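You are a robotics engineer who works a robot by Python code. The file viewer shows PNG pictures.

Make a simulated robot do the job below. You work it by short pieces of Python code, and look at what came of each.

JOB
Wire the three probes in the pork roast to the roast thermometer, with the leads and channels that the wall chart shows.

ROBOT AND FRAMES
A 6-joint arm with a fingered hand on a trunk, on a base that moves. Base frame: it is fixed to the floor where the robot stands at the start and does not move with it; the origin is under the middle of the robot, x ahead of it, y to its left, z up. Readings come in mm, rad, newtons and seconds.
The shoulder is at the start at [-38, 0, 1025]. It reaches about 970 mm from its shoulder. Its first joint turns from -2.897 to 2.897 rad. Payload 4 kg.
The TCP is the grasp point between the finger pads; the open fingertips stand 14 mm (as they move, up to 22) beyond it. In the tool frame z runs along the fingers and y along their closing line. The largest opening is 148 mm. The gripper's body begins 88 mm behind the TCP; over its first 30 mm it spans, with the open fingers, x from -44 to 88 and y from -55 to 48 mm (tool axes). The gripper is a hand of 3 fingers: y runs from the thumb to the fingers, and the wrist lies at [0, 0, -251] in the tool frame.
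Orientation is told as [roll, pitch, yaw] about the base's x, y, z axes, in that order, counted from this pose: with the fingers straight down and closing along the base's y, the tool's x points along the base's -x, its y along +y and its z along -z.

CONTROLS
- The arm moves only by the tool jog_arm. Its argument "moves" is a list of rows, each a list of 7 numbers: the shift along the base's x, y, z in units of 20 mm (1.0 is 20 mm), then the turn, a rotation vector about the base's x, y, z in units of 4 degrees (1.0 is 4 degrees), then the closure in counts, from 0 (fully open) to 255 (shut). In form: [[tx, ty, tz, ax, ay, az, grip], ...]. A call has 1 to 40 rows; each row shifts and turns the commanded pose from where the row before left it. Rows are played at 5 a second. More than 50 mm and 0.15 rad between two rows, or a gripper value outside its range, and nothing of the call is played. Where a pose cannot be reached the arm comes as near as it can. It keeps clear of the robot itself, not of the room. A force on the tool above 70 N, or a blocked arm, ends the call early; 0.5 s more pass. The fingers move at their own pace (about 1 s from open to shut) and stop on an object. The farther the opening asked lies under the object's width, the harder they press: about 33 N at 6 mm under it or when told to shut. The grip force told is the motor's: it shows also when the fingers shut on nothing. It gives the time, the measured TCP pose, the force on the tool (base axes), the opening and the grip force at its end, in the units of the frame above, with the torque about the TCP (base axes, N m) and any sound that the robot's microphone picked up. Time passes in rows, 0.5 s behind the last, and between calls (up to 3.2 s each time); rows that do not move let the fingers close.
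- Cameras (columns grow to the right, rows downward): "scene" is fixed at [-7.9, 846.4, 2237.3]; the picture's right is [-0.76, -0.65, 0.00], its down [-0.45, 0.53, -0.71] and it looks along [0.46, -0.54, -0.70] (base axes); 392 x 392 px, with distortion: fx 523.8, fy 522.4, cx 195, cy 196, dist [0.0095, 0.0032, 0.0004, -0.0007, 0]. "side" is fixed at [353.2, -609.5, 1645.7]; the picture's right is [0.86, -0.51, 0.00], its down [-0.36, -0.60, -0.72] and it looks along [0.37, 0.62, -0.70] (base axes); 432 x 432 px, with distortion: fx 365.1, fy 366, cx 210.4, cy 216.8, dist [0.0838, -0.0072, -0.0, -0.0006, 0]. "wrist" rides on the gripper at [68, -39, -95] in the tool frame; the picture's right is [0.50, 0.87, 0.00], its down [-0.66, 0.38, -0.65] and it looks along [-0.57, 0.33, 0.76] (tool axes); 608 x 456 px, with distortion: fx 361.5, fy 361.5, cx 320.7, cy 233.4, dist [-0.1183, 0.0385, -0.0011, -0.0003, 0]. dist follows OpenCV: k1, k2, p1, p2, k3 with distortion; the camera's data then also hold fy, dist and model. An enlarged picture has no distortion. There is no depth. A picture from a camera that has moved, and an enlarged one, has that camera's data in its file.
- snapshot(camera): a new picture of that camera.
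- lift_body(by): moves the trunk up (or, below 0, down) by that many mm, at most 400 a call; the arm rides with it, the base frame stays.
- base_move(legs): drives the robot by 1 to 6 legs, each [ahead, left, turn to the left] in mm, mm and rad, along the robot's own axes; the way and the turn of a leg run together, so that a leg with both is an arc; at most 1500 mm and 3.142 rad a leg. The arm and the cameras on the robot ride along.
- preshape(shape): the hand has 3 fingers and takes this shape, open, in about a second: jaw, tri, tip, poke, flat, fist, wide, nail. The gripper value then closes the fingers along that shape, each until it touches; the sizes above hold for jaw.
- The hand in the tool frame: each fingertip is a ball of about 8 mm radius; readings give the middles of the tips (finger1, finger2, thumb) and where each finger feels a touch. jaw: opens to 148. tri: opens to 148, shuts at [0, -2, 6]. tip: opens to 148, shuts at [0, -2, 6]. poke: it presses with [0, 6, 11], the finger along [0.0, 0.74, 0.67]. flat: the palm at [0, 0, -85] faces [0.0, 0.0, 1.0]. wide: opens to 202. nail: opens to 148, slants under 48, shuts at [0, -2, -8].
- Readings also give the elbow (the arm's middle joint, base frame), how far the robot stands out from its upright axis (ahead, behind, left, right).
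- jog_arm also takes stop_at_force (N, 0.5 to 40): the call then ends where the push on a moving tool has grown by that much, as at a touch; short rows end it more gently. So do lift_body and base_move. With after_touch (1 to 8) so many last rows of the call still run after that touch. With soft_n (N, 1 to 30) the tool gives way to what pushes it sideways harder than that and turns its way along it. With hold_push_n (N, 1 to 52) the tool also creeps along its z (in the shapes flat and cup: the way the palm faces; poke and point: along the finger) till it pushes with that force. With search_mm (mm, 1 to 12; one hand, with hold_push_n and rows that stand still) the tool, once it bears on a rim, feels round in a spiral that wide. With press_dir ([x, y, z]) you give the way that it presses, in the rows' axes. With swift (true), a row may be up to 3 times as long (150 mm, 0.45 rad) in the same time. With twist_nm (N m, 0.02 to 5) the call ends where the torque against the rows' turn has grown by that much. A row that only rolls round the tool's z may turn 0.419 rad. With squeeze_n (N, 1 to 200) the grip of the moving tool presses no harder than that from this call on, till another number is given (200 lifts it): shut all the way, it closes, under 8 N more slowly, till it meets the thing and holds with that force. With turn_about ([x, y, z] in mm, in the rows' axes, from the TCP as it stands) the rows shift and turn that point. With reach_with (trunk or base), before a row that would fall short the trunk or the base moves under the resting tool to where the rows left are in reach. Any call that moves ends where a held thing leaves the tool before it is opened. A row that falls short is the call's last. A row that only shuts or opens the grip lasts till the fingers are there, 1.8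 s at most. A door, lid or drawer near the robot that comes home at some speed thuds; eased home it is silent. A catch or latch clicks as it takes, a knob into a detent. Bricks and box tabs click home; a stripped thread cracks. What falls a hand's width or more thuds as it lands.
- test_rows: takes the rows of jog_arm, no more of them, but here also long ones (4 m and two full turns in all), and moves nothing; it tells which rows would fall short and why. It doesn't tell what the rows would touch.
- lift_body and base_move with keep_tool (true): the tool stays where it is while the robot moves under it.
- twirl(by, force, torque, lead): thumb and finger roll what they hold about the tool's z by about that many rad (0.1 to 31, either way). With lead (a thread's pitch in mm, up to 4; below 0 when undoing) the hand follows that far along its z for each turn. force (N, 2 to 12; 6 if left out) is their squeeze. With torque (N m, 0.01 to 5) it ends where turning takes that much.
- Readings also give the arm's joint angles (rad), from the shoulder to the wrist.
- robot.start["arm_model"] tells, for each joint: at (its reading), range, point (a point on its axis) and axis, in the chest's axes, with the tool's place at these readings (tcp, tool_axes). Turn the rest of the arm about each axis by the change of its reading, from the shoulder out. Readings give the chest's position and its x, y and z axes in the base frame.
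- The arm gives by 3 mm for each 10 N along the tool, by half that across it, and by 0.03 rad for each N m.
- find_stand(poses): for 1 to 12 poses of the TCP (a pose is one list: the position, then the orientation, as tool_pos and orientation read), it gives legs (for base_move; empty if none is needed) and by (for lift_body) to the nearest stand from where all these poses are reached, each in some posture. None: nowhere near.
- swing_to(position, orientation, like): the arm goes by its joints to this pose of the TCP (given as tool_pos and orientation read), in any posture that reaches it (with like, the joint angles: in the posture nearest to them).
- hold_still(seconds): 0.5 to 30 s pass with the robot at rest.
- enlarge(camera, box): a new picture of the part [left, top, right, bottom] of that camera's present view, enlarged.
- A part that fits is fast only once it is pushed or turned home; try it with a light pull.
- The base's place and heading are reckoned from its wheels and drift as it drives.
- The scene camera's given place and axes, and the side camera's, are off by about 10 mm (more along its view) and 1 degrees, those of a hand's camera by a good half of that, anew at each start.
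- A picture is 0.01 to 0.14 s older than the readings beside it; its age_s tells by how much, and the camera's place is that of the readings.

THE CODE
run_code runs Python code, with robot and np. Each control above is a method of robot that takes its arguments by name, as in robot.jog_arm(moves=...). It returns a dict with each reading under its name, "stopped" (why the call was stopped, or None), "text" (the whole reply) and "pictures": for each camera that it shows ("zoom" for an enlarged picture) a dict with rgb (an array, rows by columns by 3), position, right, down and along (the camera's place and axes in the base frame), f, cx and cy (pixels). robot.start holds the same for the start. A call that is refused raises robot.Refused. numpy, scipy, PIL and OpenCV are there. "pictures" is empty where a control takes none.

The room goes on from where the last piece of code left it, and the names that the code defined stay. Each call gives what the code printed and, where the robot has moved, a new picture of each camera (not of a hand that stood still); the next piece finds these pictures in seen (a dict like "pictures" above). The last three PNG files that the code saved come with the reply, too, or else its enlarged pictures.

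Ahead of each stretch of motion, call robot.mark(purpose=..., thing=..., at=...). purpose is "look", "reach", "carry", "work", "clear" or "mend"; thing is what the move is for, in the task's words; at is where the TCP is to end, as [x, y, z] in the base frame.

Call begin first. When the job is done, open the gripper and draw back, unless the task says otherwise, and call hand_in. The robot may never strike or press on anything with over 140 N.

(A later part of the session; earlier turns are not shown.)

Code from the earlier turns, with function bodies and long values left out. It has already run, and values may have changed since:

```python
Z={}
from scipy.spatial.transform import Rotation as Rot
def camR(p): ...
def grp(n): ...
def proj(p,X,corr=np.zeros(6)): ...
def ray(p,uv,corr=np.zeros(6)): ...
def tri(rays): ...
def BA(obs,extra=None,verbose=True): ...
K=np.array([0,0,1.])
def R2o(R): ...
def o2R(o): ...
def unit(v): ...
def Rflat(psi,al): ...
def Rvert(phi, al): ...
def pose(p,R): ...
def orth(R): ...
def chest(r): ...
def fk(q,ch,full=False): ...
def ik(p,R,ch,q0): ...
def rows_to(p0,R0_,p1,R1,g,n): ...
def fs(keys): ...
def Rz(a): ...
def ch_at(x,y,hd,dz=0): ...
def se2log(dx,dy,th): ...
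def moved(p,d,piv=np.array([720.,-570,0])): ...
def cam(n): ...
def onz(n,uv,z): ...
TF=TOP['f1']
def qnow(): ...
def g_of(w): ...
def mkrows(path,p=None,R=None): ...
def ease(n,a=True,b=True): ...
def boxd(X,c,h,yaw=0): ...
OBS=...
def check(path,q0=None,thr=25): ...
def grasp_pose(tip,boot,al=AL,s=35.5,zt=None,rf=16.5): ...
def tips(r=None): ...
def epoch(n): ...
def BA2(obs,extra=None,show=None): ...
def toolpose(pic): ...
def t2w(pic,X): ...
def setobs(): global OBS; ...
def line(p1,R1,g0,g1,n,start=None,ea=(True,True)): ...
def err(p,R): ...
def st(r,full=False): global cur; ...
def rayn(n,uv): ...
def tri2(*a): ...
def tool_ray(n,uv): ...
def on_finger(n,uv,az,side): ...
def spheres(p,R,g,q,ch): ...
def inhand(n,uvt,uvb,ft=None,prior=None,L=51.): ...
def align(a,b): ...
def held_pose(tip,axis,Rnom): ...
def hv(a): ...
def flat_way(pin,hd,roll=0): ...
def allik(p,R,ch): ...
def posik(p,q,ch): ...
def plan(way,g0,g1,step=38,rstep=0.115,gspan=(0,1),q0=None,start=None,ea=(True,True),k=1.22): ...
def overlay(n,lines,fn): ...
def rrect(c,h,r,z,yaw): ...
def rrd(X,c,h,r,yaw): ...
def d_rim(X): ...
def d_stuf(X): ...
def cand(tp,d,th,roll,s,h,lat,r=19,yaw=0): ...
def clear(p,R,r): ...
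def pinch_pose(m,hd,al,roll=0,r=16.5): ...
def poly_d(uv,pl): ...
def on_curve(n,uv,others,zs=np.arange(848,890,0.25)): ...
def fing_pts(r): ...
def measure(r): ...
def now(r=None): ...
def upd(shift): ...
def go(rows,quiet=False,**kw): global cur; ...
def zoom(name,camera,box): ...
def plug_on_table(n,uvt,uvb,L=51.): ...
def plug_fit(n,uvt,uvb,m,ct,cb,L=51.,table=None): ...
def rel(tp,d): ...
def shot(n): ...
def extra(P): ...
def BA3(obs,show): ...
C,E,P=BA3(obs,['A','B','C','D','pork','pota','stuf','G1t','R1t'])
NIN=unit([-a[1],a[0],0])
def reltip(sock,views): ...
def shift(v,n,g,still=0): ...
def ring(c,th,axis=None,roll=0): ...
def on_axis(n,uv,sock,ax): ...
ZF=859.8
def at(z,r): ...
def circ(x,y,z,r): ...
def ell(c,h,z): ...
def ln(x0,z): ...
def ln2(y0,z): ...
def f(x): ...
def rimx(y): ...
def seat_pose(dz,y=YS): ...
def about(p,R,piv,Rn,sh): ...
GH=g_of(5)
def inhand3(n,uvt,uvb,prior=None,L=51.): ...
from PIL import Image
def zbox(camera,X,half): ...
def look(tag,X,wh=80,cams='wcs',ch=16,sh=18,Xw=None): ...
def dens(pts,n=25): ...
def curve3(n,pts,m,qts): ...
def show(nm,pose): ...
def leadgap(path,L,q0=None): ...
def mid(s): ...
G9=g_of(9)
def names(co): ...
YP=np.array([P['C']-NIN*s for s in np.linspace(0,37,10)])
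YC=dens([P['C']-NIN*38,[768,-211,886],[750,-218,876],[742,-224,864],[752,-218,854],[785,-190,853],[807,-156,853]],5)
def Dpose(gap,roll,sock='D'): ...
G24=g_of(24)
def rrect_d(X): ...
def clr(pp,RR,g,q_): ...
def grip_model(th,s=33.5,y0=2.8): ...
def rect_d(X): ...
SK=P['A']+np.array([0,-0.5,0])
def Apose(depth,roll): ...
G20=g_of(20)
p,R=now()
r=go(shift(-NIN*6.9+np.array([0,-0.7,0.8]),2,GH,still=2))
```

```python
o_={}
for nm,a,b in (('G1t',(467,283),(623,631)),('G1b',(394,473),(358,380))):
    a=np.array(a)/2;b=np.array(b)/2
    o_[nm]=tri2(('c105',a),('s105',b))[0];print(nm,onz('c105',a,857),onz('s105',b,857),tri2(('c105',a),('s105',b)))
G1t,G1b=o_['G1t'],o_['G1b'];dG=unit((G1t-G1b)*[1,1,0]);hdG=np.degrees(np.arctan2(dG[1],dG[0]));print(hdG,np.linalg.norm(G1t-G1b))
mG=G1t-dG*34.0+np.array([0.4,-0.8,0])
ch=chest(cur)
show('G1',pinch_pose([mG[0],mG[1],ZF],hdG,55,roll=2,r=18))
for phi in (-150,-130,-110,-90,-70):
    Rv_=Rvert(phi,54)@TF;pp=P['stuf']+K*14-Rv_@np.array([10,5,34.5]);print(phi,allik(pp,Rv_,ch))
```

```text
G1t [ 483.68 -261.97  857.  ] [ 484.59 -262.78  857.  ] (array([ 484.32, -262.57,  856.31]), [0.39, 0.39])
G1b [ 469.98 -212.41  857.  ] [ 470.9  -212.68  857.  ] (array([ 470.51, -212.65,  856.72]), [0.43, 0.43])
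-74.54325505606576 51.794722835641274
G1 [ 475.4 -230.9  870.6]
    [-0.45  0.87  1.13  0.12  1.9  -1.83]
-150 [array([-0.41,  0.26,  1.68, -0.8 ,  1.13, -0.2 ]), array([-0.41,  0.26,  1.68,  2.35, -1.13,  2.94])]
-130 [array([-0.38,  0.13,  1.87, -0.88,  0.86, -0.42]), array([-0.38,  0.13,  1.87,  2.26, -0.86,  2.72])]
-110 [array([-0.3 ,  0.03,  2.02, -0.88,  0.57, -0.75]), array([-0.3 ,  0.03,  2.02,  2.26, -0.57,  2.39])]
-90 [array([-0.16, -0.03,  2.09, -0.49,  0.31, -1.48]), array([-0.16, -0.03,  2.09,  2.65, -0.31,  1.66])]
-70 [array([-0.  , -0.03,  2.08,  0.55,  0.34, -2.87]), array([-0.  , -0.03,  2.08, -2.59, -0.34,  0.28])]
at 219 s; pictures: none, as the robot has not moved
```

```python
p,R=now()
p_rel=p+NIN*1.8
upA=p+np.array([-14,-27,42])
pathR=[(p_rel,R,g_of(21)),(p_rel+np.array([0,-0.7,1]),R,g_of(25))]+line(upA,R,g_of(25),g_of(32),4,start=(p_rel,R))
GP=np.array([P['A']-NIN*s for s in np.linspace(0,37,10)])
ch=chest(cur);q_=qnow()
for a,B,g in pathR:
    q_=ik(a,B,ch,q_)[0];print(a.round(0),{k:v[0] for k,v in clr(a,B,g,q_).items()})
leadgap(pathR,GP)
pg,Rg=pinch_pose([mG[0],mG[1],ZF],hdG,55,roll=2,r=21)
pre=pg+K*21-hv(hdG)*6
path=plan([(np.array([690,-190,948]),None),(np.array([560,-220,935]),None),(pre,Rg,1)],g_of(32),G24,gspan=(0.4,0.8),step=34,rstep=0.115,start=(upA,R))
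o_=[]
for a,B,g in path:
    q_=ik(a,B,ch,q_)[0];o_.append({k:v[0] for k,v in clr(a,B,g,q_).items()})
print(o_);check(path);leadgap(path,np.vstack([YP,YC]))
print(robot.test_rows(moves=mkrows(pathR+path))['text'])
```

```text
[ 799. -115.  894.] {'rim': 6.8, 'thermo': -2.5, 'table': 5.0, 'food': 16.8}
[ 799. -116.  895.] {'rim': 7.6, 'thermo': -3.5, 'table': 5.6, 'food': 17.7}
[ 796. -121.  903.] {'rim': 14.8, 'thermo': -0.1, 'table': 14.1}
[ 791. -129.  916.] {'rim': 26.9, 'thermo': 4.3}
[ 786. -137.  928.] {'rim': 37.3, 'thermo': 8.7}
[ 784. -142.  936.] {'rim': 44.3, 'thermo': 11.4}
['6f', '7f', '7f', '14f', '26f', '34f']
[[-0.34  0.35  2.14 -1.37  1.26 -1.91]
 [-0.52  0.38  1.91 -0.9   1.48 -1.88]
 [-0.52  0.58  1.44 -0.3   1.76 -1.85]
 [-0.46  0.85  1.1   0.13  1.95 -1.82]]
[{'rim': 46.0}, {'rim': 51.7}, {'rim': 62.2}, {'rim': 70.7}, {'rim': 75.9}, {'rim': 79.0}, {'rim': 80.5}, {'rim': 81.3}, {'rim': 80.1}, {'rim': 78.6}, {'rim': 77.2}, {'rim': 76.5}, {'rim': 78.4}, {'rim': 82.4}, {'rim': 86.7}, {'rim': 89.9}]
rows 16 ikerr 0.0 max dq [0.09 0.13 0.08 0.13 0.07 0.05] minJ6 1.22 end q [-0.46  0.85  1.1   0.13  1.95 -1.82]
{('fing', 'thermo'): (23, 0), ('fing', 'table'): (20, 15)}
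['40f', '45f', '53f', '66f', '84f', '105f', '119f', '134f', '150f', '166f', '182f', '198f', '212f', '222f', '230f', '233f']
every row is in reach
fingertips at the last pose, as now bent (base frame): [[476.0, -235.0, 899.0], [465.0, -228.0, 885.0], [484.0, -223.0, 886.0]]
at 219 s; pictures: scene, wrist, side
```

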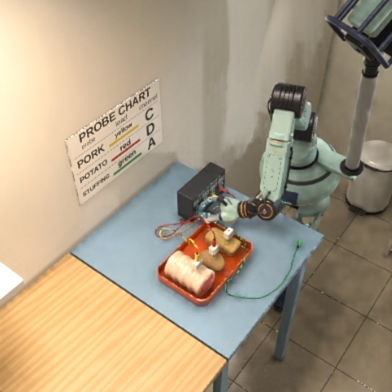

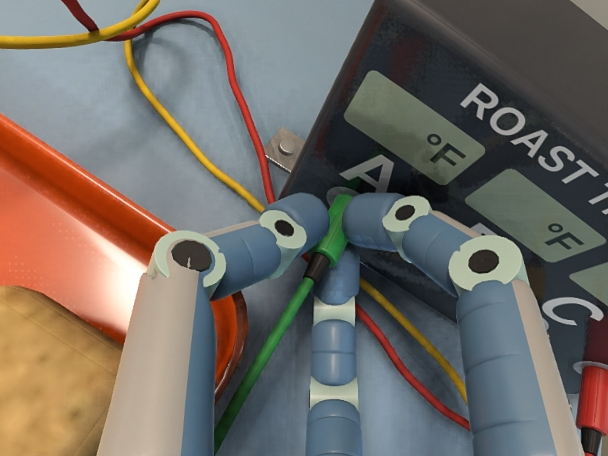

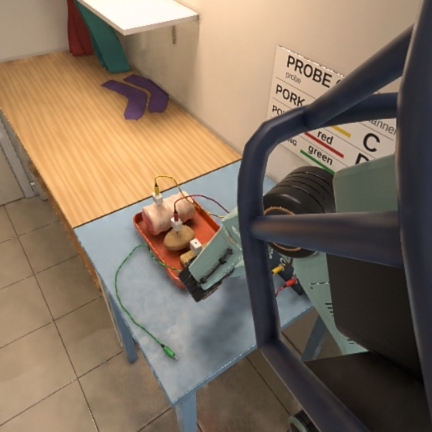

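```python
p,R=now()
pb=p-NIN*4+np.array([0,-1.5,2])
pathR=[(p,R,g_of(20)),(pb,R,g_of(24))]+line(upA,R,g_of(24),g_of(32),4,start=(pb,R))
q_=qnow()
print([{k:v[0] for k,v in clr(a,B,g,q_).items()} for a,B,g in pathR[:3]])
robot.mark(purpose='clear',thing='green plug in channel A',at=[float(a) for a in upA])
r=go(mkrows(pathR),squeeze_n=6)
look('107',P['A']-NIN*15+K*8,wh=130,ch=22,cams='wc')
```

```text
[{'rim': 6.0, 'thermo': -0.4, 'table': 5.1, 'food': 15.9}, {'rim': 6.6, 'thermo': 2.6, 'table': 6.7, 'food': 14.7}, {'rim': 15.7, 'thermo': 4.6, 'table': 15.7}]
{'stopped': None, 't': 221.7, 'wrist_force': [0.0, 0.2, -0.8], 'torque': [0.01, -0.03, 0.02], 'gripper_width': 32.1, 'grip_force': 0.1, 'fingertips': [[20.4, 11.6, 6.1], [-19.8, 11.5, 6.3], [-0.2, -23.7, 6.1]], 'joint angles': [-0.342, 0.346, 0.0, 2.138, -1.37, 1.257, -1.916]}
est [ 783.76 -142.04  935.76] meas [ 784.53 -142.01  935.78]
at 222 s; pictures: scene, wrist, side, w107.png, c107.png
```

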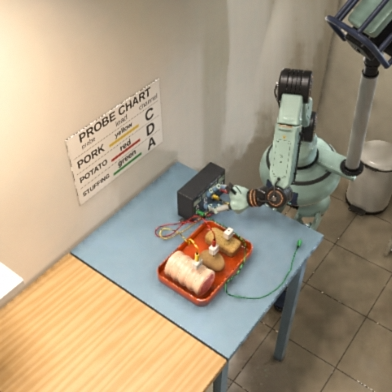

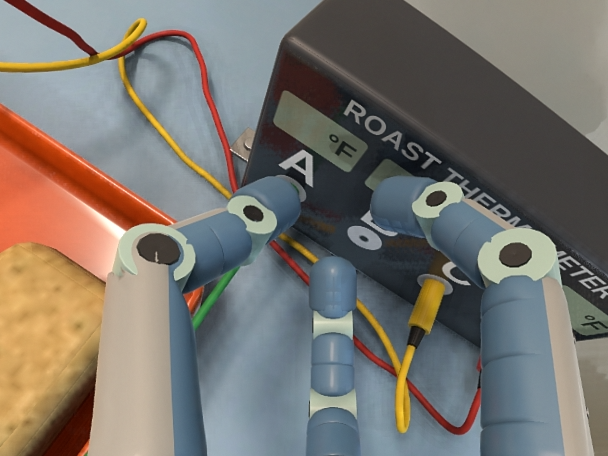

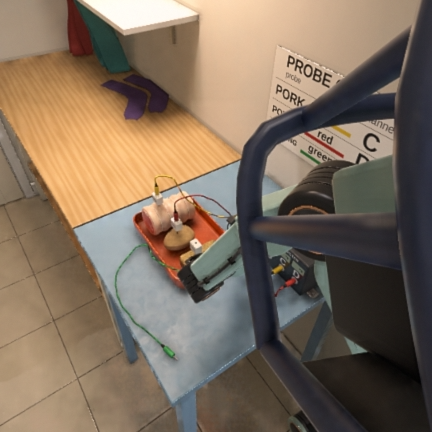

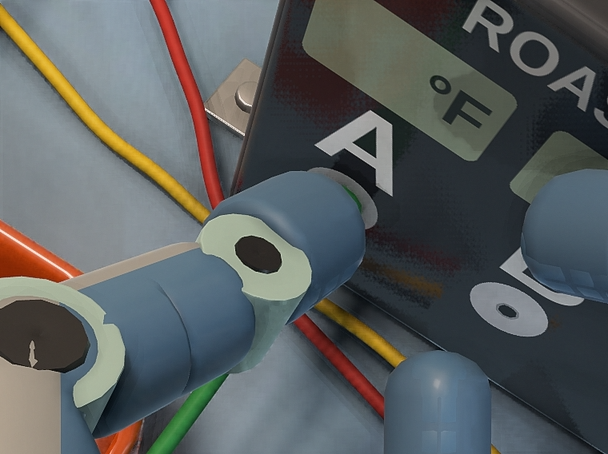

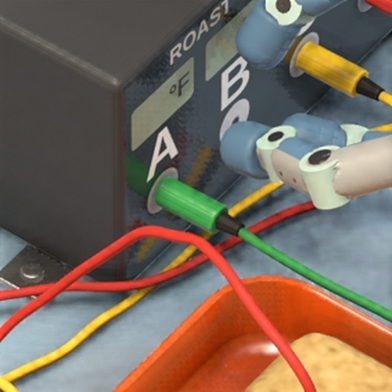

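```python
path=plan([(np.array([690,-190,948]),None),(np.array([560,-220,935]),None),(pre,Rg,1)],g_of(32),G24,gspan=(0.4,0.8),step=32,rstep=0.11)
check(path)
robot.mark(purpose='reach',thing='second green plug, for the stuffing probe',at=[float(a) for a in pg])
r=go(mkrows(path))
look('108',mG,wh=130,cams='ws',sh=26)
for c in 'ws': print(c,proj(cam(c+'108'),np.array([G1t,G1b]),C[grp(c)]).round(0).tolist())
```

```text
[[-0.34  0.34  2.14 -1.37  1.26 -1.92]
 [-0.51  0.38  1.91 -0.9   1.48 -1.89]
 [-0.52  0.58  1.44 -0.3   1.75 -1.85]
 [-0.45  0.85  1.1   0.12  1.95 -1.82]]
rows 17 ikerr 0.0 max dq [0.05 0.06 0.08 0.12 0.06 0.01] minJ6 1.26 end q [-0.45  0.85  1.1   0.12  1.95 -1.82]
{('fing', 'thermo'): (22, 0), ('fing', 'table'): (20, 16)}
{'stopped': None, 't': 225.3, 'wrist_force': [0.9, 0.1, -0.3], 'torque': [0.0, 0.04, -0.01], 'gripper_width': 24.0, 'grip_force': 0.1, 'fingertips': [[16.7, 10.0, 7.0], [-17.5, 9.7, 6.8], [-0.2, -19.7, 5.6]], 'joint angles': [-0.456, 0.852, 0.0, 1.11, 0.119, 1.946, -1.819]}
est [ 475.44 -226.01  892.21] meas [ 477.   -226.02  891.56]
w [[387.0, 108.0], [250.0, 294.0]]
s [[302.0, 300.0], [169.0, 175.0]]
at 225 s; pictures: scene, wrist, side, w108.png, s108.png
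```

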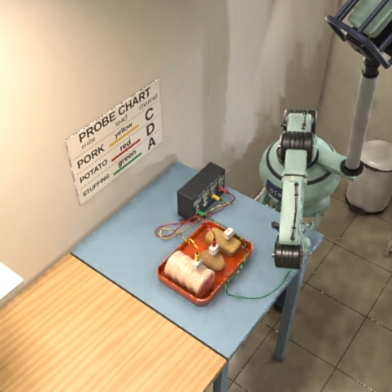

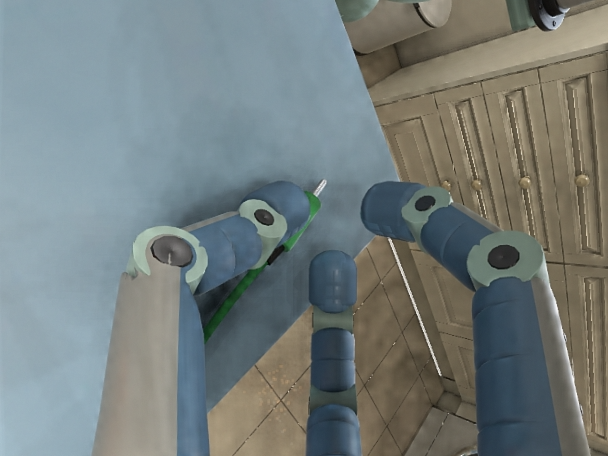

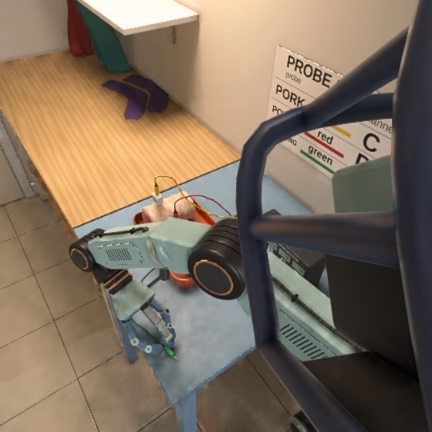

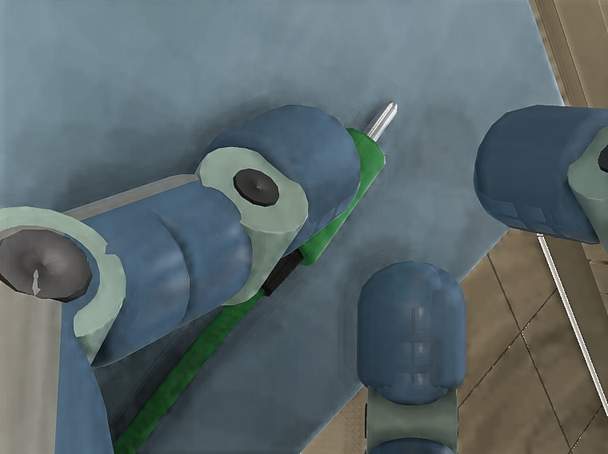

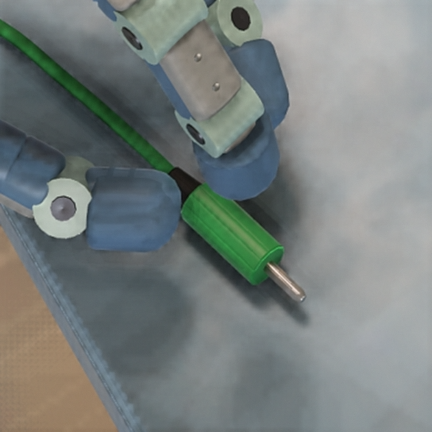

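```python
tw=onz('w108',(394,104),857.0);print(tw-G1t)
mG2=tw-dG*34.3+np.cross(K,dG)*0.6;print(mG2-mG)
pg,Rg=pinch_pose([mG2[0],mG2[1],ZF-2.2],hdG,55,roll=2,r=18)
path=line(pg+K*8,Rg,G24,g_of(20),2,ea=(True,False))+line(pg,Rg,g_of(20),g_of(20),2,start=(pg+K*8,Rg),ea=(False,True))
r=go(mkrows(path),stop_at_force=8)
look('109',mG,wh=100,cams='ws',sh=24)
for c in 'ws': print(c,proj(cam(c+'109'),np.array([tw,tw-dG*51]),C[grp(c)]).round(0).tolist())
rel(tw,dG)
```

```text
[ 0.02 -1.83  0.69]
[ 0.12 -0.59  0.69]
{'stopped': None, 't': 226.8, 'wrist_force': [-0.2, -1.0, 1.4], 'torque': [-0.02, -0.03, -0.01], 'gripper_width': 19.3, 'grip_force': 0.3, 'fingertips': [[16.3, 9.0, 5.9], [-13.8, 8.8, 6.8], [1.0, -17.7, 5.5]], 'touch': [None, [-22.2, 7.6, 11.1], None], 'joint angles': [-0.454, 0.883, 0.0, 1.126, 0.129, 1.908, -1.822]}
est [ 475.06 -231.09  868.43] meas [ 474.28 -230.26  868.46]
w [[428.0, 56.0], [243.0, 336.0]]
s [[313.0, 312.0], [171.0, 178.0]]
f1 s 20.0 left -1.0 up 23.3
f2 s 34.2 left -15.0 up 0.7
th s 35.3 left 15.3 up 2.2
at 227 s; pictures: scene, wrist, side, w109.png, s109.png
```

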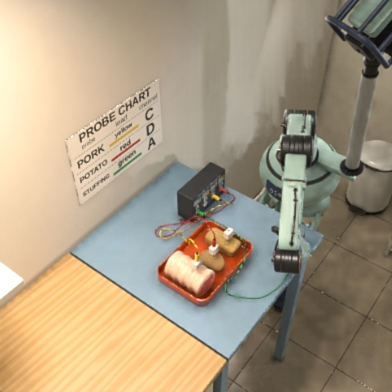

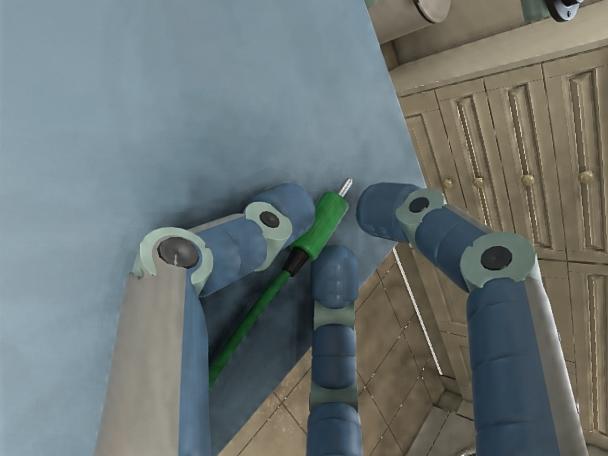

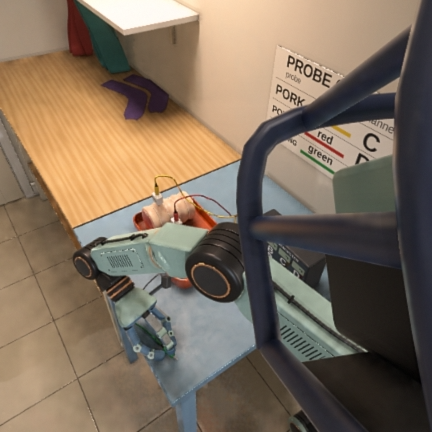

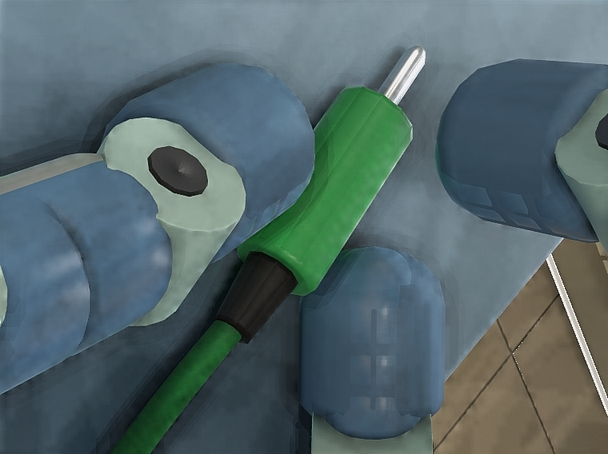

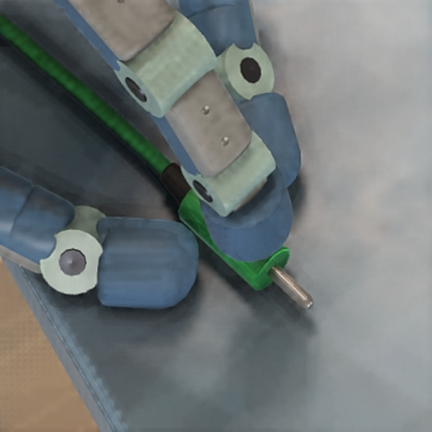

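```python
lf=np.cross(K,dG)*1.0+dG*0.2
rows=[[lf[0]/20,lf[1]/20,-0.5/20,0,0,0,g_of(20)]]+[[0,0,-dz/20,0,0,0,g_of(w)] for dz,w in ((1.8,16.5),(1.4,12),(0.3,12),(0,12),(0,12))]
r=go(rows,squeeze_n=6)
rel(tw,dG)
if r['gripper_width']>13.5 and r['grip_force']>4:
    robot.mark(purpose='carry',thing='second green plug to the stuffing probe',at=[float(a) for a in P['stuf']+K*28])
    r=go(shift([2,0,15],3,g_of(12)),squeeze_n=6)
look('110',mG+K*13,wh=100,cams='ws',sh=24)
```

```text
{'stopped': None, 't': 228.4, 'wrist_force': [1.9, 2.5, 5.0], 'mean force': [1.23, 0.66, 5.01], 'torque': [0.01, -0.09, 0.03], 'gripper_width': 14.3, 'grip_force': 6.1, 'fingertips': [[5.4, 2.9, 2.3], [-10.3, 7.9, 4.3], [0.1, -14.0, 4.5]], 'touch': [None, [-9.3, 0.6, 4.9], [-3.9, -10.9, 10.4]], 'joint angles': [-0.452, 0.887, 0.0, 1.127, 0.124, 1.904, -1.824]}
est [ 476.24 -231.02  864.8 ] meas [ 476.66 -231.02  865.79]
f1 s 29.2 left 1.4 up 13.0
f2 s 33.9 left -10.3 up 2.3
th s 34.7 left 13.9 up 1.5
{'stopped': None, 't': 229.5, 'wrist_force': [0.3, -0.4, -0.7], 'torque': [-0.03, -0.02, 0.01], 'gripper_width': 12.8, 'grip_force': 3.1, 'fingertips': [[7.9, 5.0, 4.7], [-12.3, 6.8, 5.7], [0.7, -14.6, 4.9]], 'touch': [None, [-9.9, 1.5, 6.0], [-3.6, -11.0, 6.7]], 'joint angles': [-0.45, 0.86, 0.0, 1.138, 0.126, 1.918, -1.824]}
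est [ 478.15 -231.13  879.5 ] meas [ 477.87 -231.52  878.51]
at 229 s; pictures: scene, wrist, side, w110.png, s110.png
```

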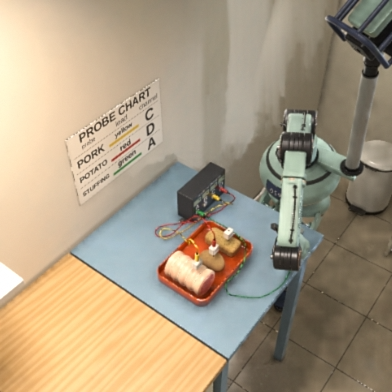

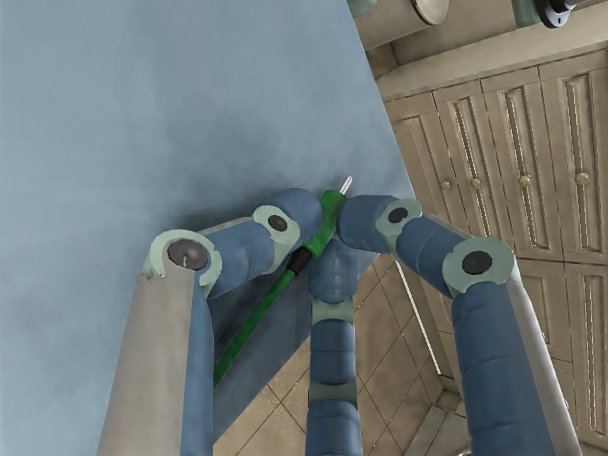

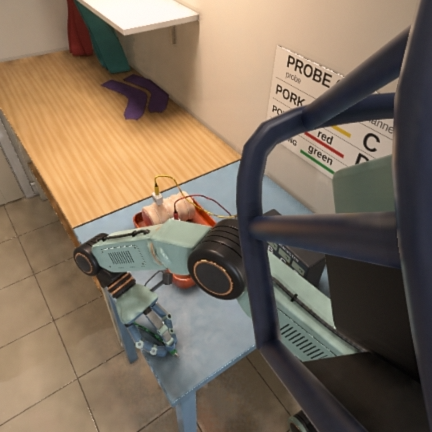

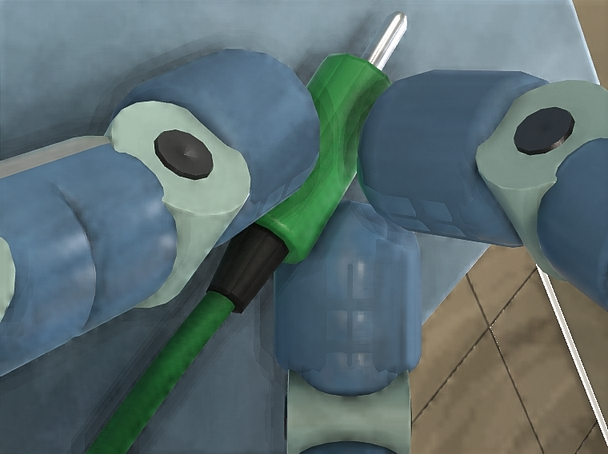

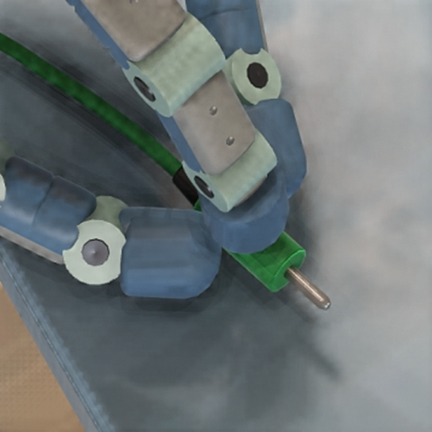

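```python
HT,HD=inhand('w110',(402,14),(226,301))
RV=Rvert(-92,54)@TF
pp,Rp=held_pose(P['stuf']+K*15,-K,RV);print(pp,Rp[:,2])
way=[(np.array([515,-208,912]),None),(np.array([585,-150,972]),None),(np.array([635,-88,1010]),None),(pp+np.array([-2,-3,7]),Rp,1),(pp,Rp)]
path=plan(way,G9,G9,step=20,rstep=0.072)
ch=chest(cur);q_=qnow()
for i,(a,B,g) in enumerate(path):
    q_=ik(a,B,ch,q_)[0]
    if i%2==0 or i>len(path)-6: print(a.round(0),(B@HD).round(2),q_,{k:v[0] for k,v in clr(a,B,g,q_).items()},round(float(boxd(a+B@HT,*OBS['p_stuf']))))
check(path)
rows=mkrows(path);print(len(rows),robot.test_rows(moves=rows)['text'] if len(rows)<=40 else '')
```

```text
inhand res [-0.    0.06  0.33] L 50.99916073966011
tip [ 9.9   3.24 35.97] axis [0.51 0.24 0.83] virtual tip [ -2.14 -10.2   35.97] virtual axis [-0.04 -0.56  0.83] pinch from tip [26.5, 35.4, 34.7]
[ 650.49  -75.29 1001.43] [-0.02  0.56 -0.83]
[[-0.45  0.86  1.14  0.12  1.92 -1.82]
 [-0.41  0.57  1.4   0.03  1.61 -1.78]
 [-0.31  0.12  1.82 -0.15  0.98 -1.68]
 [-0.19 -0.04  2.02 -0.3   0.47 -1.6 ]
 [-0.15 -0.04  2.06 -0.33  0.37 -1.58]
 [-0.14 -0.03  2.06 -0.33  0.35 -1.59]]
[ 481. -230.  882.] [ 0.3  -0.95 -0.03] [-0.45  0.84  1.16  0.12  1.9  -1.82] {'rim': 88.3, 'table': 12.2} 242
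[ 489. -225.  889.] [ 0.28 -0.95 -0.11] [-0.44  0.77  1.22  0.1   1.83 -1.81] {'rim': 80.0, 'table': 19.6} 232
[ 502. -217.  901.] [ 0.25 -0.94 -0.23] [-0.42  0.67  1.31  0.06  1.72 -1.79] {'rim': 70.1} 216
[ 516. -207.  913.] [ 0.23 -0.91 -0.36] [-0.41  0.57  1.41  0.03  1.6  -1.77] {'rim': 66.0} 198
[ 530. -197.  925.] [ 0.2  -0.85 -0.48] [-0.39  0.47  1.5  -0.    1.48 -1.76] {'rim': 68.8} 180
[ 543. -187.  937.] [ 0.17 -0.79 -0.59] [-0.38  0.37  1.58 -0.04  1.36 -1.74] {'rim': 73.0} 161
[ 557. -176.  949.] [ 0.15 -0.7  -0.69] [-0.36  0.28  1.66 -0.08  1.24 -1.72] {'rim': 73.4} 141
[ 571. -164.  960.] [ 0.12 -0.61 -0.78] [-0.34  0.2   1.74 -0.11  1.11 -1.7 ] {'rim': 71.3} 120
[ 585. -150.  972.] [ 0.09 -0.5  -0.86] [-0.32  0.12  1.82 -0.15  0.98 -1.68] {'rim': 74.3} 98
[ 597. -135.  985.] [ 0.07 -0.38 -0.92] [-0.29  0.06  1.88 -0.19  0.85 -1.66] {'rim': 83.2} 75
[ 610. -118.  999.] [ 0.04 -0.26 -0.97] [-0.26  0.01  1.94 -0.23  0.71 -1.64] {'rim': 91.7} 51
[ 624. -100. 1008.] [ 0.02 -0.14 -0.99] [-0.22 -0.03  1.99 -0.27  0.57 -1.61] {'rim': 98.7} 31
[ 631.  -92. 1010.] [ 0.01 -0.09 -1.  ] [-0.2  -0.04  2.01 -0.29  0.5  -1.6 ] {'rim': 100.3} 26
[ 638.  -86. 1010.] [ 0.01 -0.05 -1.  ] [-0.18 -0.04  2.03 -0.31  0.44 -1.59] {'rim': 100.9} 23
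[ 645.  -81. 1009.] [ 0.   -0.01 -1.  ] [-0.16 -0.04  2.05 -0.32  0.39 -1.59] {'rim': 100.8} 23
[ 650.  -77. 1006.] [-0.  0. -1.] [-0.15 -0.04  2.06 -0.33  0.36 -1.58] {'rim': 98.4} 20
[ 650.  -75. 1001.] [-0.  0. -1.] [-0.14 -0.03  2.06 -0.33  0.35 -1.59] {'rim': 94.3} 15
rows 28 ikerr 0.0 max dq [0.02 0.05 0.05 0.02 0.07 0.01] minJ6 0.35 end q [-0.14 -0.03  2.06 -0.33  0.35 -1.59]
{('fing', 'table'): (12, 0)}
28 every row is in reach
fingertips at the last pose, as now bent (base frame): [[649.0, -80.0, 993.0], [638.0, -65.0, 1001.0], [662.0, -66.0, 1001.0]]
at 229 s; pictures: scene, wrist, side
```

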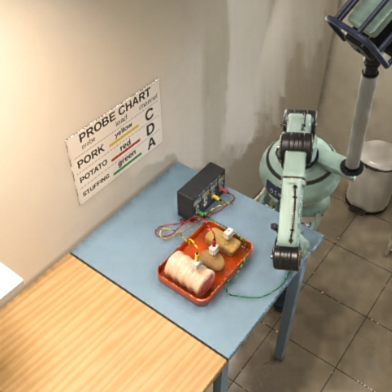

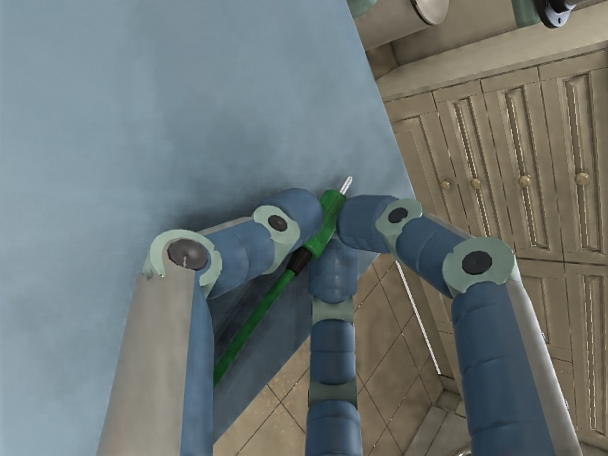

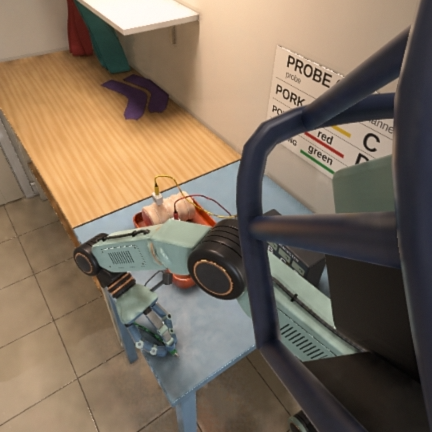

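```python
robot.mark(purpose='carry',thing='second green plug to the stuffing probe',at=[float(a) for a in pp-K*12])
r=go(rows,squeeze_n=12)
look('111',P['stuf']+K*14,wh=115,ch=20,sh=22,Xw=P['stuf']+K*36)
p,R=now()
for c in 'wcs': print(c,proj(cam(c+'111'),np.array([P['stuf'],p+R@HT,p+R@(HT-51*HD)]),C[grp(c)]).round(0).tolist())
```

```text
{'stopped': None, 't': 235.6, 'wrist_force': [0.4, 0.4, -0.2], 'torque': [0.01, 0.02, 0.02], 'gripper_width': 12.5, 'grip_force': 5.2, 'fingertips': [[5.4, 2.7, 1.6], [-11.2, 7.5, 5.4], [0.3, -13.6, 5.4]], 'touch': [None, [-9.4, 1.0, 5.8], [-3.6, -9.1, 5.9]], 'joint angles': [-0.145, -0.028, 0.0, 2.063, -0.337, 0.346, -1.59]}
est [ 650.47  -74.88 1001.09] meas [ 650.45  -74.33 1000.61]
w [[398.0, 70.0], [359.0, 129.0], [207.0, 377.0]]
c [[193.0, 220.0], [194.0, 191.0], [201.0, 86.0]]
s [[214.0, 252.0], [212.0, 213.0], [207.0, 75.0]]
at 236 s; pictures: scene, wrist, side, w111.png, c111.png, s111.png
```

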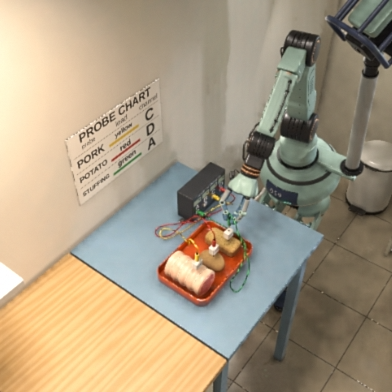

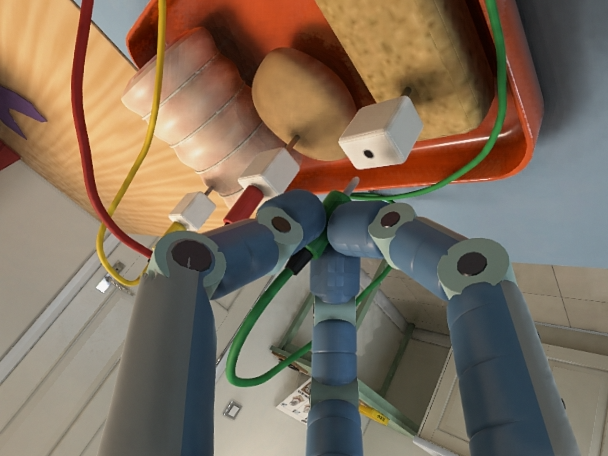

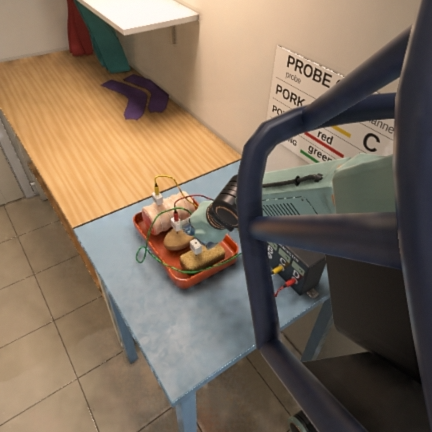

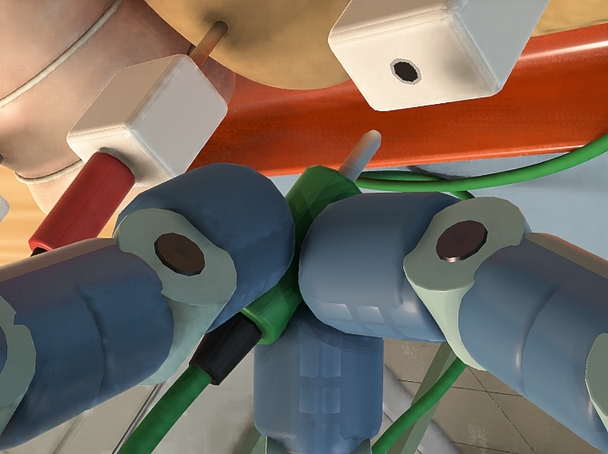

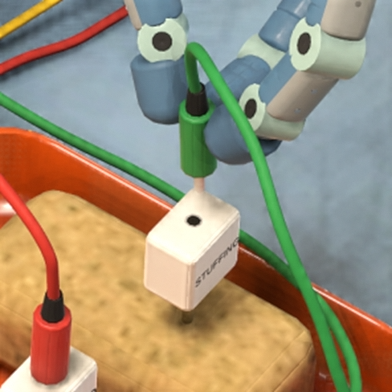

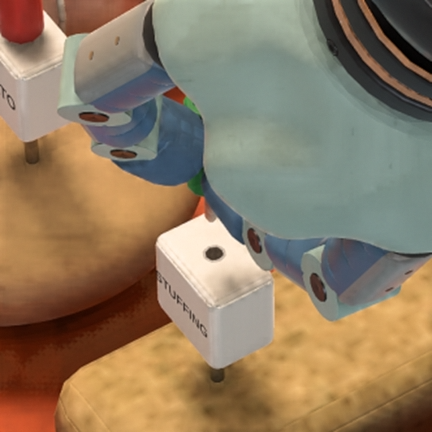

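```python
X=reltip(P['stuf'],[('w111',(375,132),(406,71)),('c111',(201,193),(193,220)),('s111',(211,220),(214,253))])
Xb=reltip(P['stuf'],[('w111',(205,371),(406,71)),('c111',(194,86),(193,220))])
print(unit(X-Xb),np.linalg.norm(X-Xb))
ta,da=inhand('w111',(375,132),(205,371));p,R=now();print(p+R@ta-P['stuf'],R@da)
```

```text
tip-socket [-1.16 -0.51 14.1 ] res [0.26, 0.8, 0.25]
tip-socket [ 1.43  1.5  65.67] res [0.17, 0.5]
[-0.05 -0.04 -1.  ] 51.67501340395518
inhand res [-0.    0.02  0.07] L 50.99998560170026
tip [11.    5.77 35.65] axis [0.54 0.29 0.79] virtual tip [ -0.5  -12.41  35.65] virtual axis [-0.02 -0.62  0.79] pinch from tip [30.7, 35.4, 35.3]
[-1.69 -1.5  13.76] [-0.02 -0.07 -1.  ]
at 236 s; pictures: none, as the robot has not moved
```

```python
p,R=now()
HT,HD=ta,unit(R.T@np.array([-0.033,-0.052,-1]))
SK=P['stuf']+((p+R@HT-P['stuf'])-np.array([-1.2,-0.6,14.1]))
pn,Rn=held_pose(SK+K*3.0,-K,R)
path=line(pn,Rn,G9,G9,3);check(path)
r=go(mkrows(path))
look('112',P['stuf']+K*14,wh=95,ch=16,sh=16,Xw=P['stuf']+K*26)
p,R=now()
for c in 'wcs': print(c,proj(cam(c+'112'),np.array([P['stuf'],p+R@HT,p+R@(HT-51*HD)]),C[grp(c)]).round(0).tolist())
```

```text
rows 3 ikerr 0.0 max dq [0.01 0.   0.02 0.12 0.03 0.12] minJ6 0.27 end q [-0.17 -0.02  2.12 -0.64  0.27 -1.29]
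{('fing', 'p_stuf'): (18, 2)}
{'stopped': None, 't': 236.7, 'wrist_force': [0.5, 0.1, 0.6], 'torque': [-0.01, 0.01, 0.01], 'gripper_width': 11.6, 'grip_force': 5.5, 'fingertips': [[5.4, 2.7, 1.6], [-11.5, 7.0, 4.6], [0.3, -13.6, 5.4]], 'touch': [None, [-9.5, 1.4, 5.9], [-3.4, -9.6, 7.7]], 'joint angles': [-0.171, -0.023, 0.0, 2.122, -0.649, 0.269, -1.279]}
est [650.29 -76.1  989.73] meas [649.87 -75.97 990.39]
w [[394.0, 95.0], [391.0, 114.0], [186.0, 404.0]]
c [[192.0, 227.0], [197.0, 219.0], [205.0, 88.0]]
s [[213.0, 266.0], [211.0, 260.0], [207.0, 72.0]]
at 237 s; pictures: scene, wrist, side, w112.png, c112.png, s112.png
```

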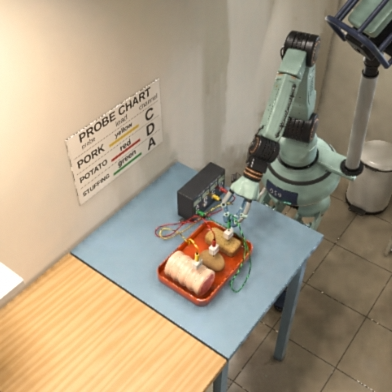

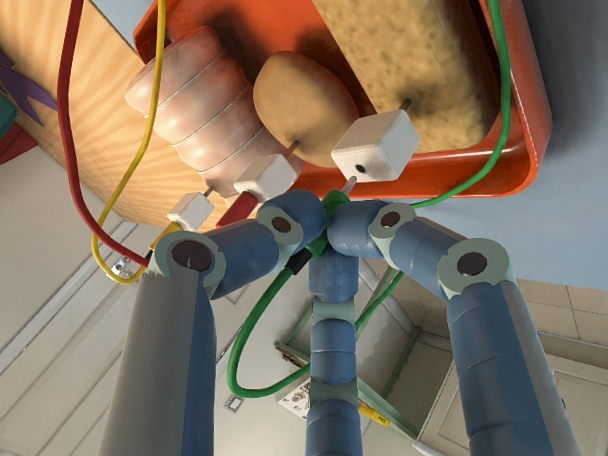

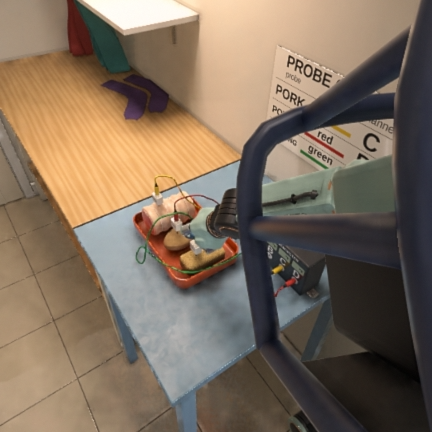

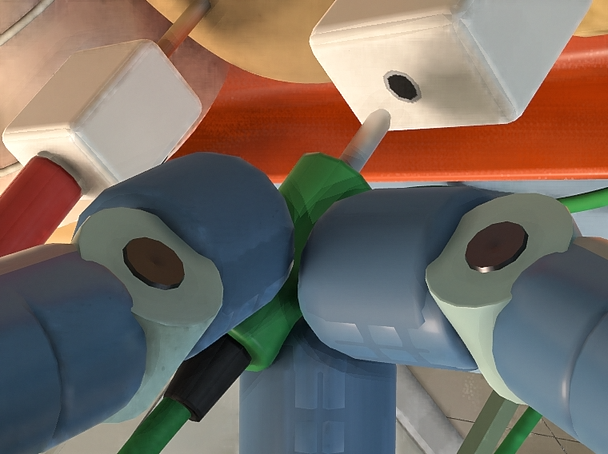

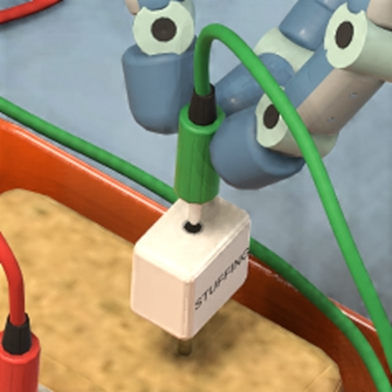

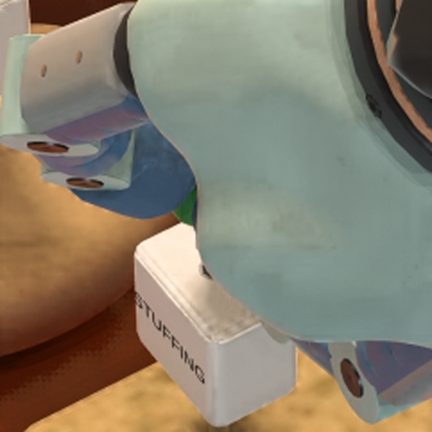

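```python
X=reltip(P['stuf'],[('w112',(384,111),(402,87)),('c112',(194,226),(192,227))])
Xb=reltip(P['stuf'],[('w112',(181,406),(402,87)),('c112',(203,89),(192,227))])
print(unit(X-Xb),np.linalg.norm(X-Xb))
ta,da=inhand('w112',(384,111),(181,406));p,R=now();print(p+R@ta-SK,R@da)
print(rayn('w112',(384,111))[1],rayn('c112',(194,226))[1])
for n,uv,us in (('w112',(384,111),(402,87)),('c112',(194,226),(192,227))):
    off_=proj(cam(n),P['stuf'],C[grp(n)])-np.array(us);print(n,on_axis(n,np.array(uv)+off_,P['stuf'],K))
```

```text
tip-socket [-1.48  2.05  3.3 ] res [0.14, 0.41]
tip-socket [-1.1   0.76 55.5 ] res [0.0, 0.0]
[-0.01  0.02 -1.  ] 52.21594922416603
inhand res [-0.    0.06  0.16] L 50.999405697256464
tip [10.79  4.76 35.93] axis [0.55 0.28 0.79] virtual tip [ -1.27 -11.72  35.93] virtual axis [-0.04 -0.61  0.79] pinch from tip [30.6, 36.3, 34.9]
[0.4  0.83 3.51] [ 0.02 -0.01 -1.  ]
[-0.48  0.68 -0.55] [ 0.37 -0.55 -0.75]
w112 (4.9, array([0.1, 0.1, 0. ]))
c112 (0.5, array([-0.4, -0.3,  0. ]))
at 237 s; pictures: none, as the robot has not moved
```

```python
HT,HD=ta,da
p,R=now()
robot.mark(purpose='work',thing='start the green plug in the stuffing probe',at=[float(a) for a in p-K*11])
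rows=shift([1.15,-1.45,-1.2],1,G9)+shift([0,0,-9.8],5,G9)
r=go(rows,stop_at_force=3.5)
look('113',P['stuf']+K*14,wh=95,ch=16,cams='wc',Xw=P['stuf']+K*20)
p,R=now()
for c in 'wc': print(c,proj(cam(c+'113'),np.array([P['stuf'],p+R@(HT-13.5*HD),p+R@(HT-51*HD)]),C[grp(c)]).round(0).tolist())
```

```text
{'stopped': "stopped in row 6: the force on the tool changed by as much as was asked; the commanded pose now lies on the row's line, as far along as the tool got", 't': 238.6, 'wrist_force': [-0.8, -0.4, 0.0], 'torque': [0.0, -0.01, 0.01], 'gripper_width': 11.1, 'grip_force': 9.3, 'fingertips': [[2.0, 1.2, 1.0], [-9.9, 6.9, 5.8], [-0.4, -12.2, 5.6]], 'touch': [None, [-7.9, 1.8, 6.3], [-2.7, -8.2, 6.0]], 'joint angles': [-0.168, -0.009, 0.0, 2.136, -0.71, 0.244, -1.218]}
est [650.45 -76.92 981.  ] meas [650.45 -76.92 981.  ]
w [[376.0, 117.0], [351.0, 159.0], [197.0, 384.0]]
c [[192.0, 227.0], [196.0, 206.0], [203.0, 113.0]]
at 239 s; pictures: scene, wrist, side, w113.png, c113.png
```

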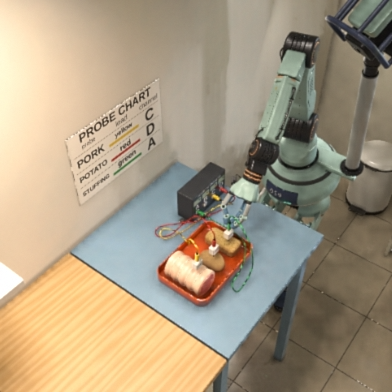

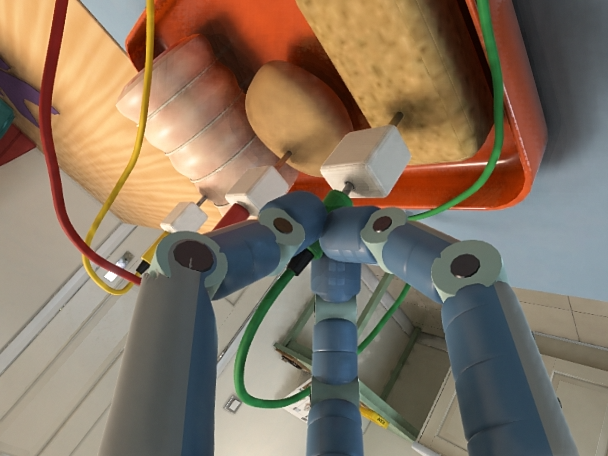

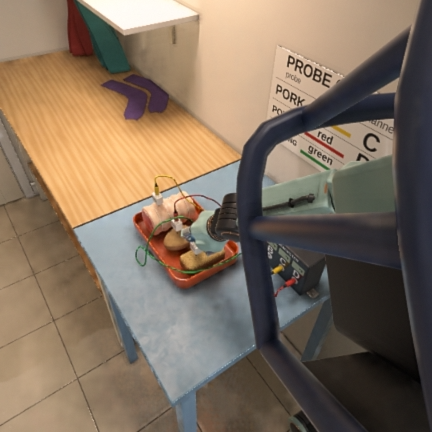

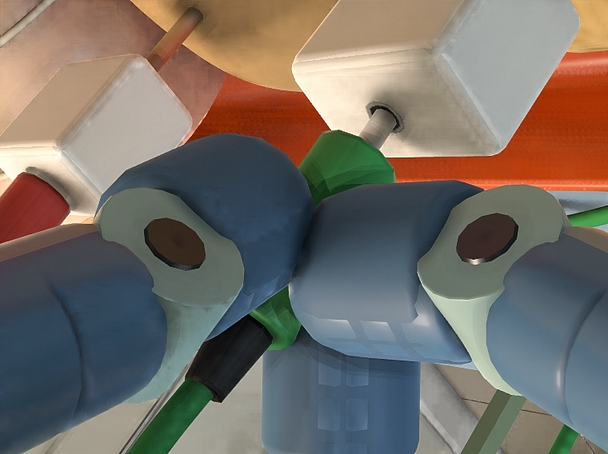

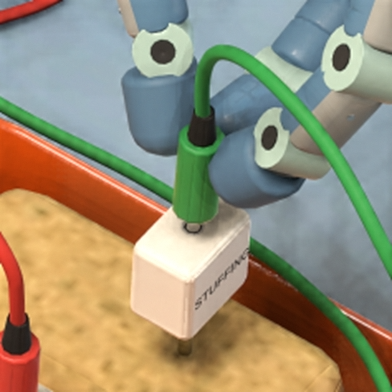

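```python
for n,uv,us,s_ in (('w113',(203,390),(385,118),51),('c113',(203,111),(192,227),51)):
    off_=proj(cam(n),P['stuf'],C[grp(n)])-np.array(us);a_,b_=on_axis(n,np.array(uv)+off_,P['stuf'],K);print(n,'depth',s_-a_,b_)
o_,v_=rayn('w113',(385,118));S1=tri([(o_,v_),rayn('c113',(192,227))]);print(S1-P['stuf'],onz('w113',(385,118),P['stuf'][2])-P['stuf'],SK-P['stuf'])
SK2=P['stuf']+np.array([-0.9,-0.5,0])
HT,HD=grip_model(26,s=34.3,y0=2.4)
p,R=now()
pn,Rn=held_pose(SK2-K*5,-K,R);print(pn-p,np.degrees(Rot.from_matrix(Rn@R.T).magnitude()))
path=[(p,R,G20)]+line(pn,Rn,G20,G20,4)
check(path)
GS=np.array([SK2+K*s for s in np.linspace(8.5,35.5,10)])
print([round(float(min(np.linalg.norm(GS-X,axis=1).min()-s-6+1.5 for _,X,s in spheres(a,B,g,qnow(),chest(cur)))),1) for a,B,g in path])
```

```text
w113 depth 4.700000000000003 [-0.9 -0.6  0. ]
c113 depth 5.299999999999997 [-0.7 -0.5  0. ]
[-0.28 -0.6  -0.53] [-0.24 -1.58  0.  ] [-0.49 -0.9  -0.34]
[0.03 8.61 1.13] 11.199012486883051
rows 5 ikerr 0.0 max dq [0.01 0.02 0.06 0.18 0.08 0.18] minJ6 0.24 end q [-0.14  0.07  1.94 -0.24  0.52 -1.7 ]
{('fing', 'p_stuf'): (10, 4)}
[1.6, 1.5, 1.7, 2.4, 2.9]
at 239 s; pictures: none, as the robot has not moved
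```

```python
SK2=P['stuf']+np.array([-0.6,-1.0,0])
pn,Rn=held_pose(SK2-K*5,-K,R)
path=[(p,R,G20)]+line(pn,Rn,G20,G20,4)
robot.mark(purpose='work',thing='regrip the green plug with three fingers in the stuffing probe',at=[float(a) for a in pn])
r=go(mkrows(path),squeeze_n=6,stop_at_force=6)
look('114',P['stuf']+K*14,wh=95,ch=16,sh=18,Xw=P['stuf']+K*22)
p,R=now()
for c in 'wcs': print(c,proj(cam(c+'114'),np.array([P['stuf'],P['stuf']+K*8.5,P['stuf']+K*46]),C[grp(c)]).round(0).tolist())
rel_=tips()-SK2;print(rel_,np.linalg.norm(rel_[:,:2],axis=1))
```

```text
{'stopped': None, 't': 240.6, 'wrist_force': [0.0, 0.9, 0.6], 'torque': [0.0, -0.01, -0.01], 'gripper_width': 21.0, 'grip_force': 0.1, 'fingertips': [[15.9, 8.3, 4.8], [-15.5, 8.8, 5.7], [0.2, -17.4, 6.1]], 'joint angles': [-0.15, 0.066, 0.0, 1.936, -0.258, 0.527, -1.681]}
est [651.2  -68.6  982.07] meas [651.6  -68.39 982.02]
w [[358.0, 101.0], [336.0, 144.0], [220.0, 372.0]]
c [[192.0, 227.0], [193.0, 205.0], [200.0, 110.0]]
s [[213.0, 260.0], [213.0, 234.0], [209.0, 111.0]]
[[  0.72 -18.19  19.76]
 [-14.72   6.97  30.52]
 [ 15.8    5.73  30.19]] [18.21 16.28 16.81]
at 241 s; pictures: scene, wrist, side, w114.png, c114.png, s114.png
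```

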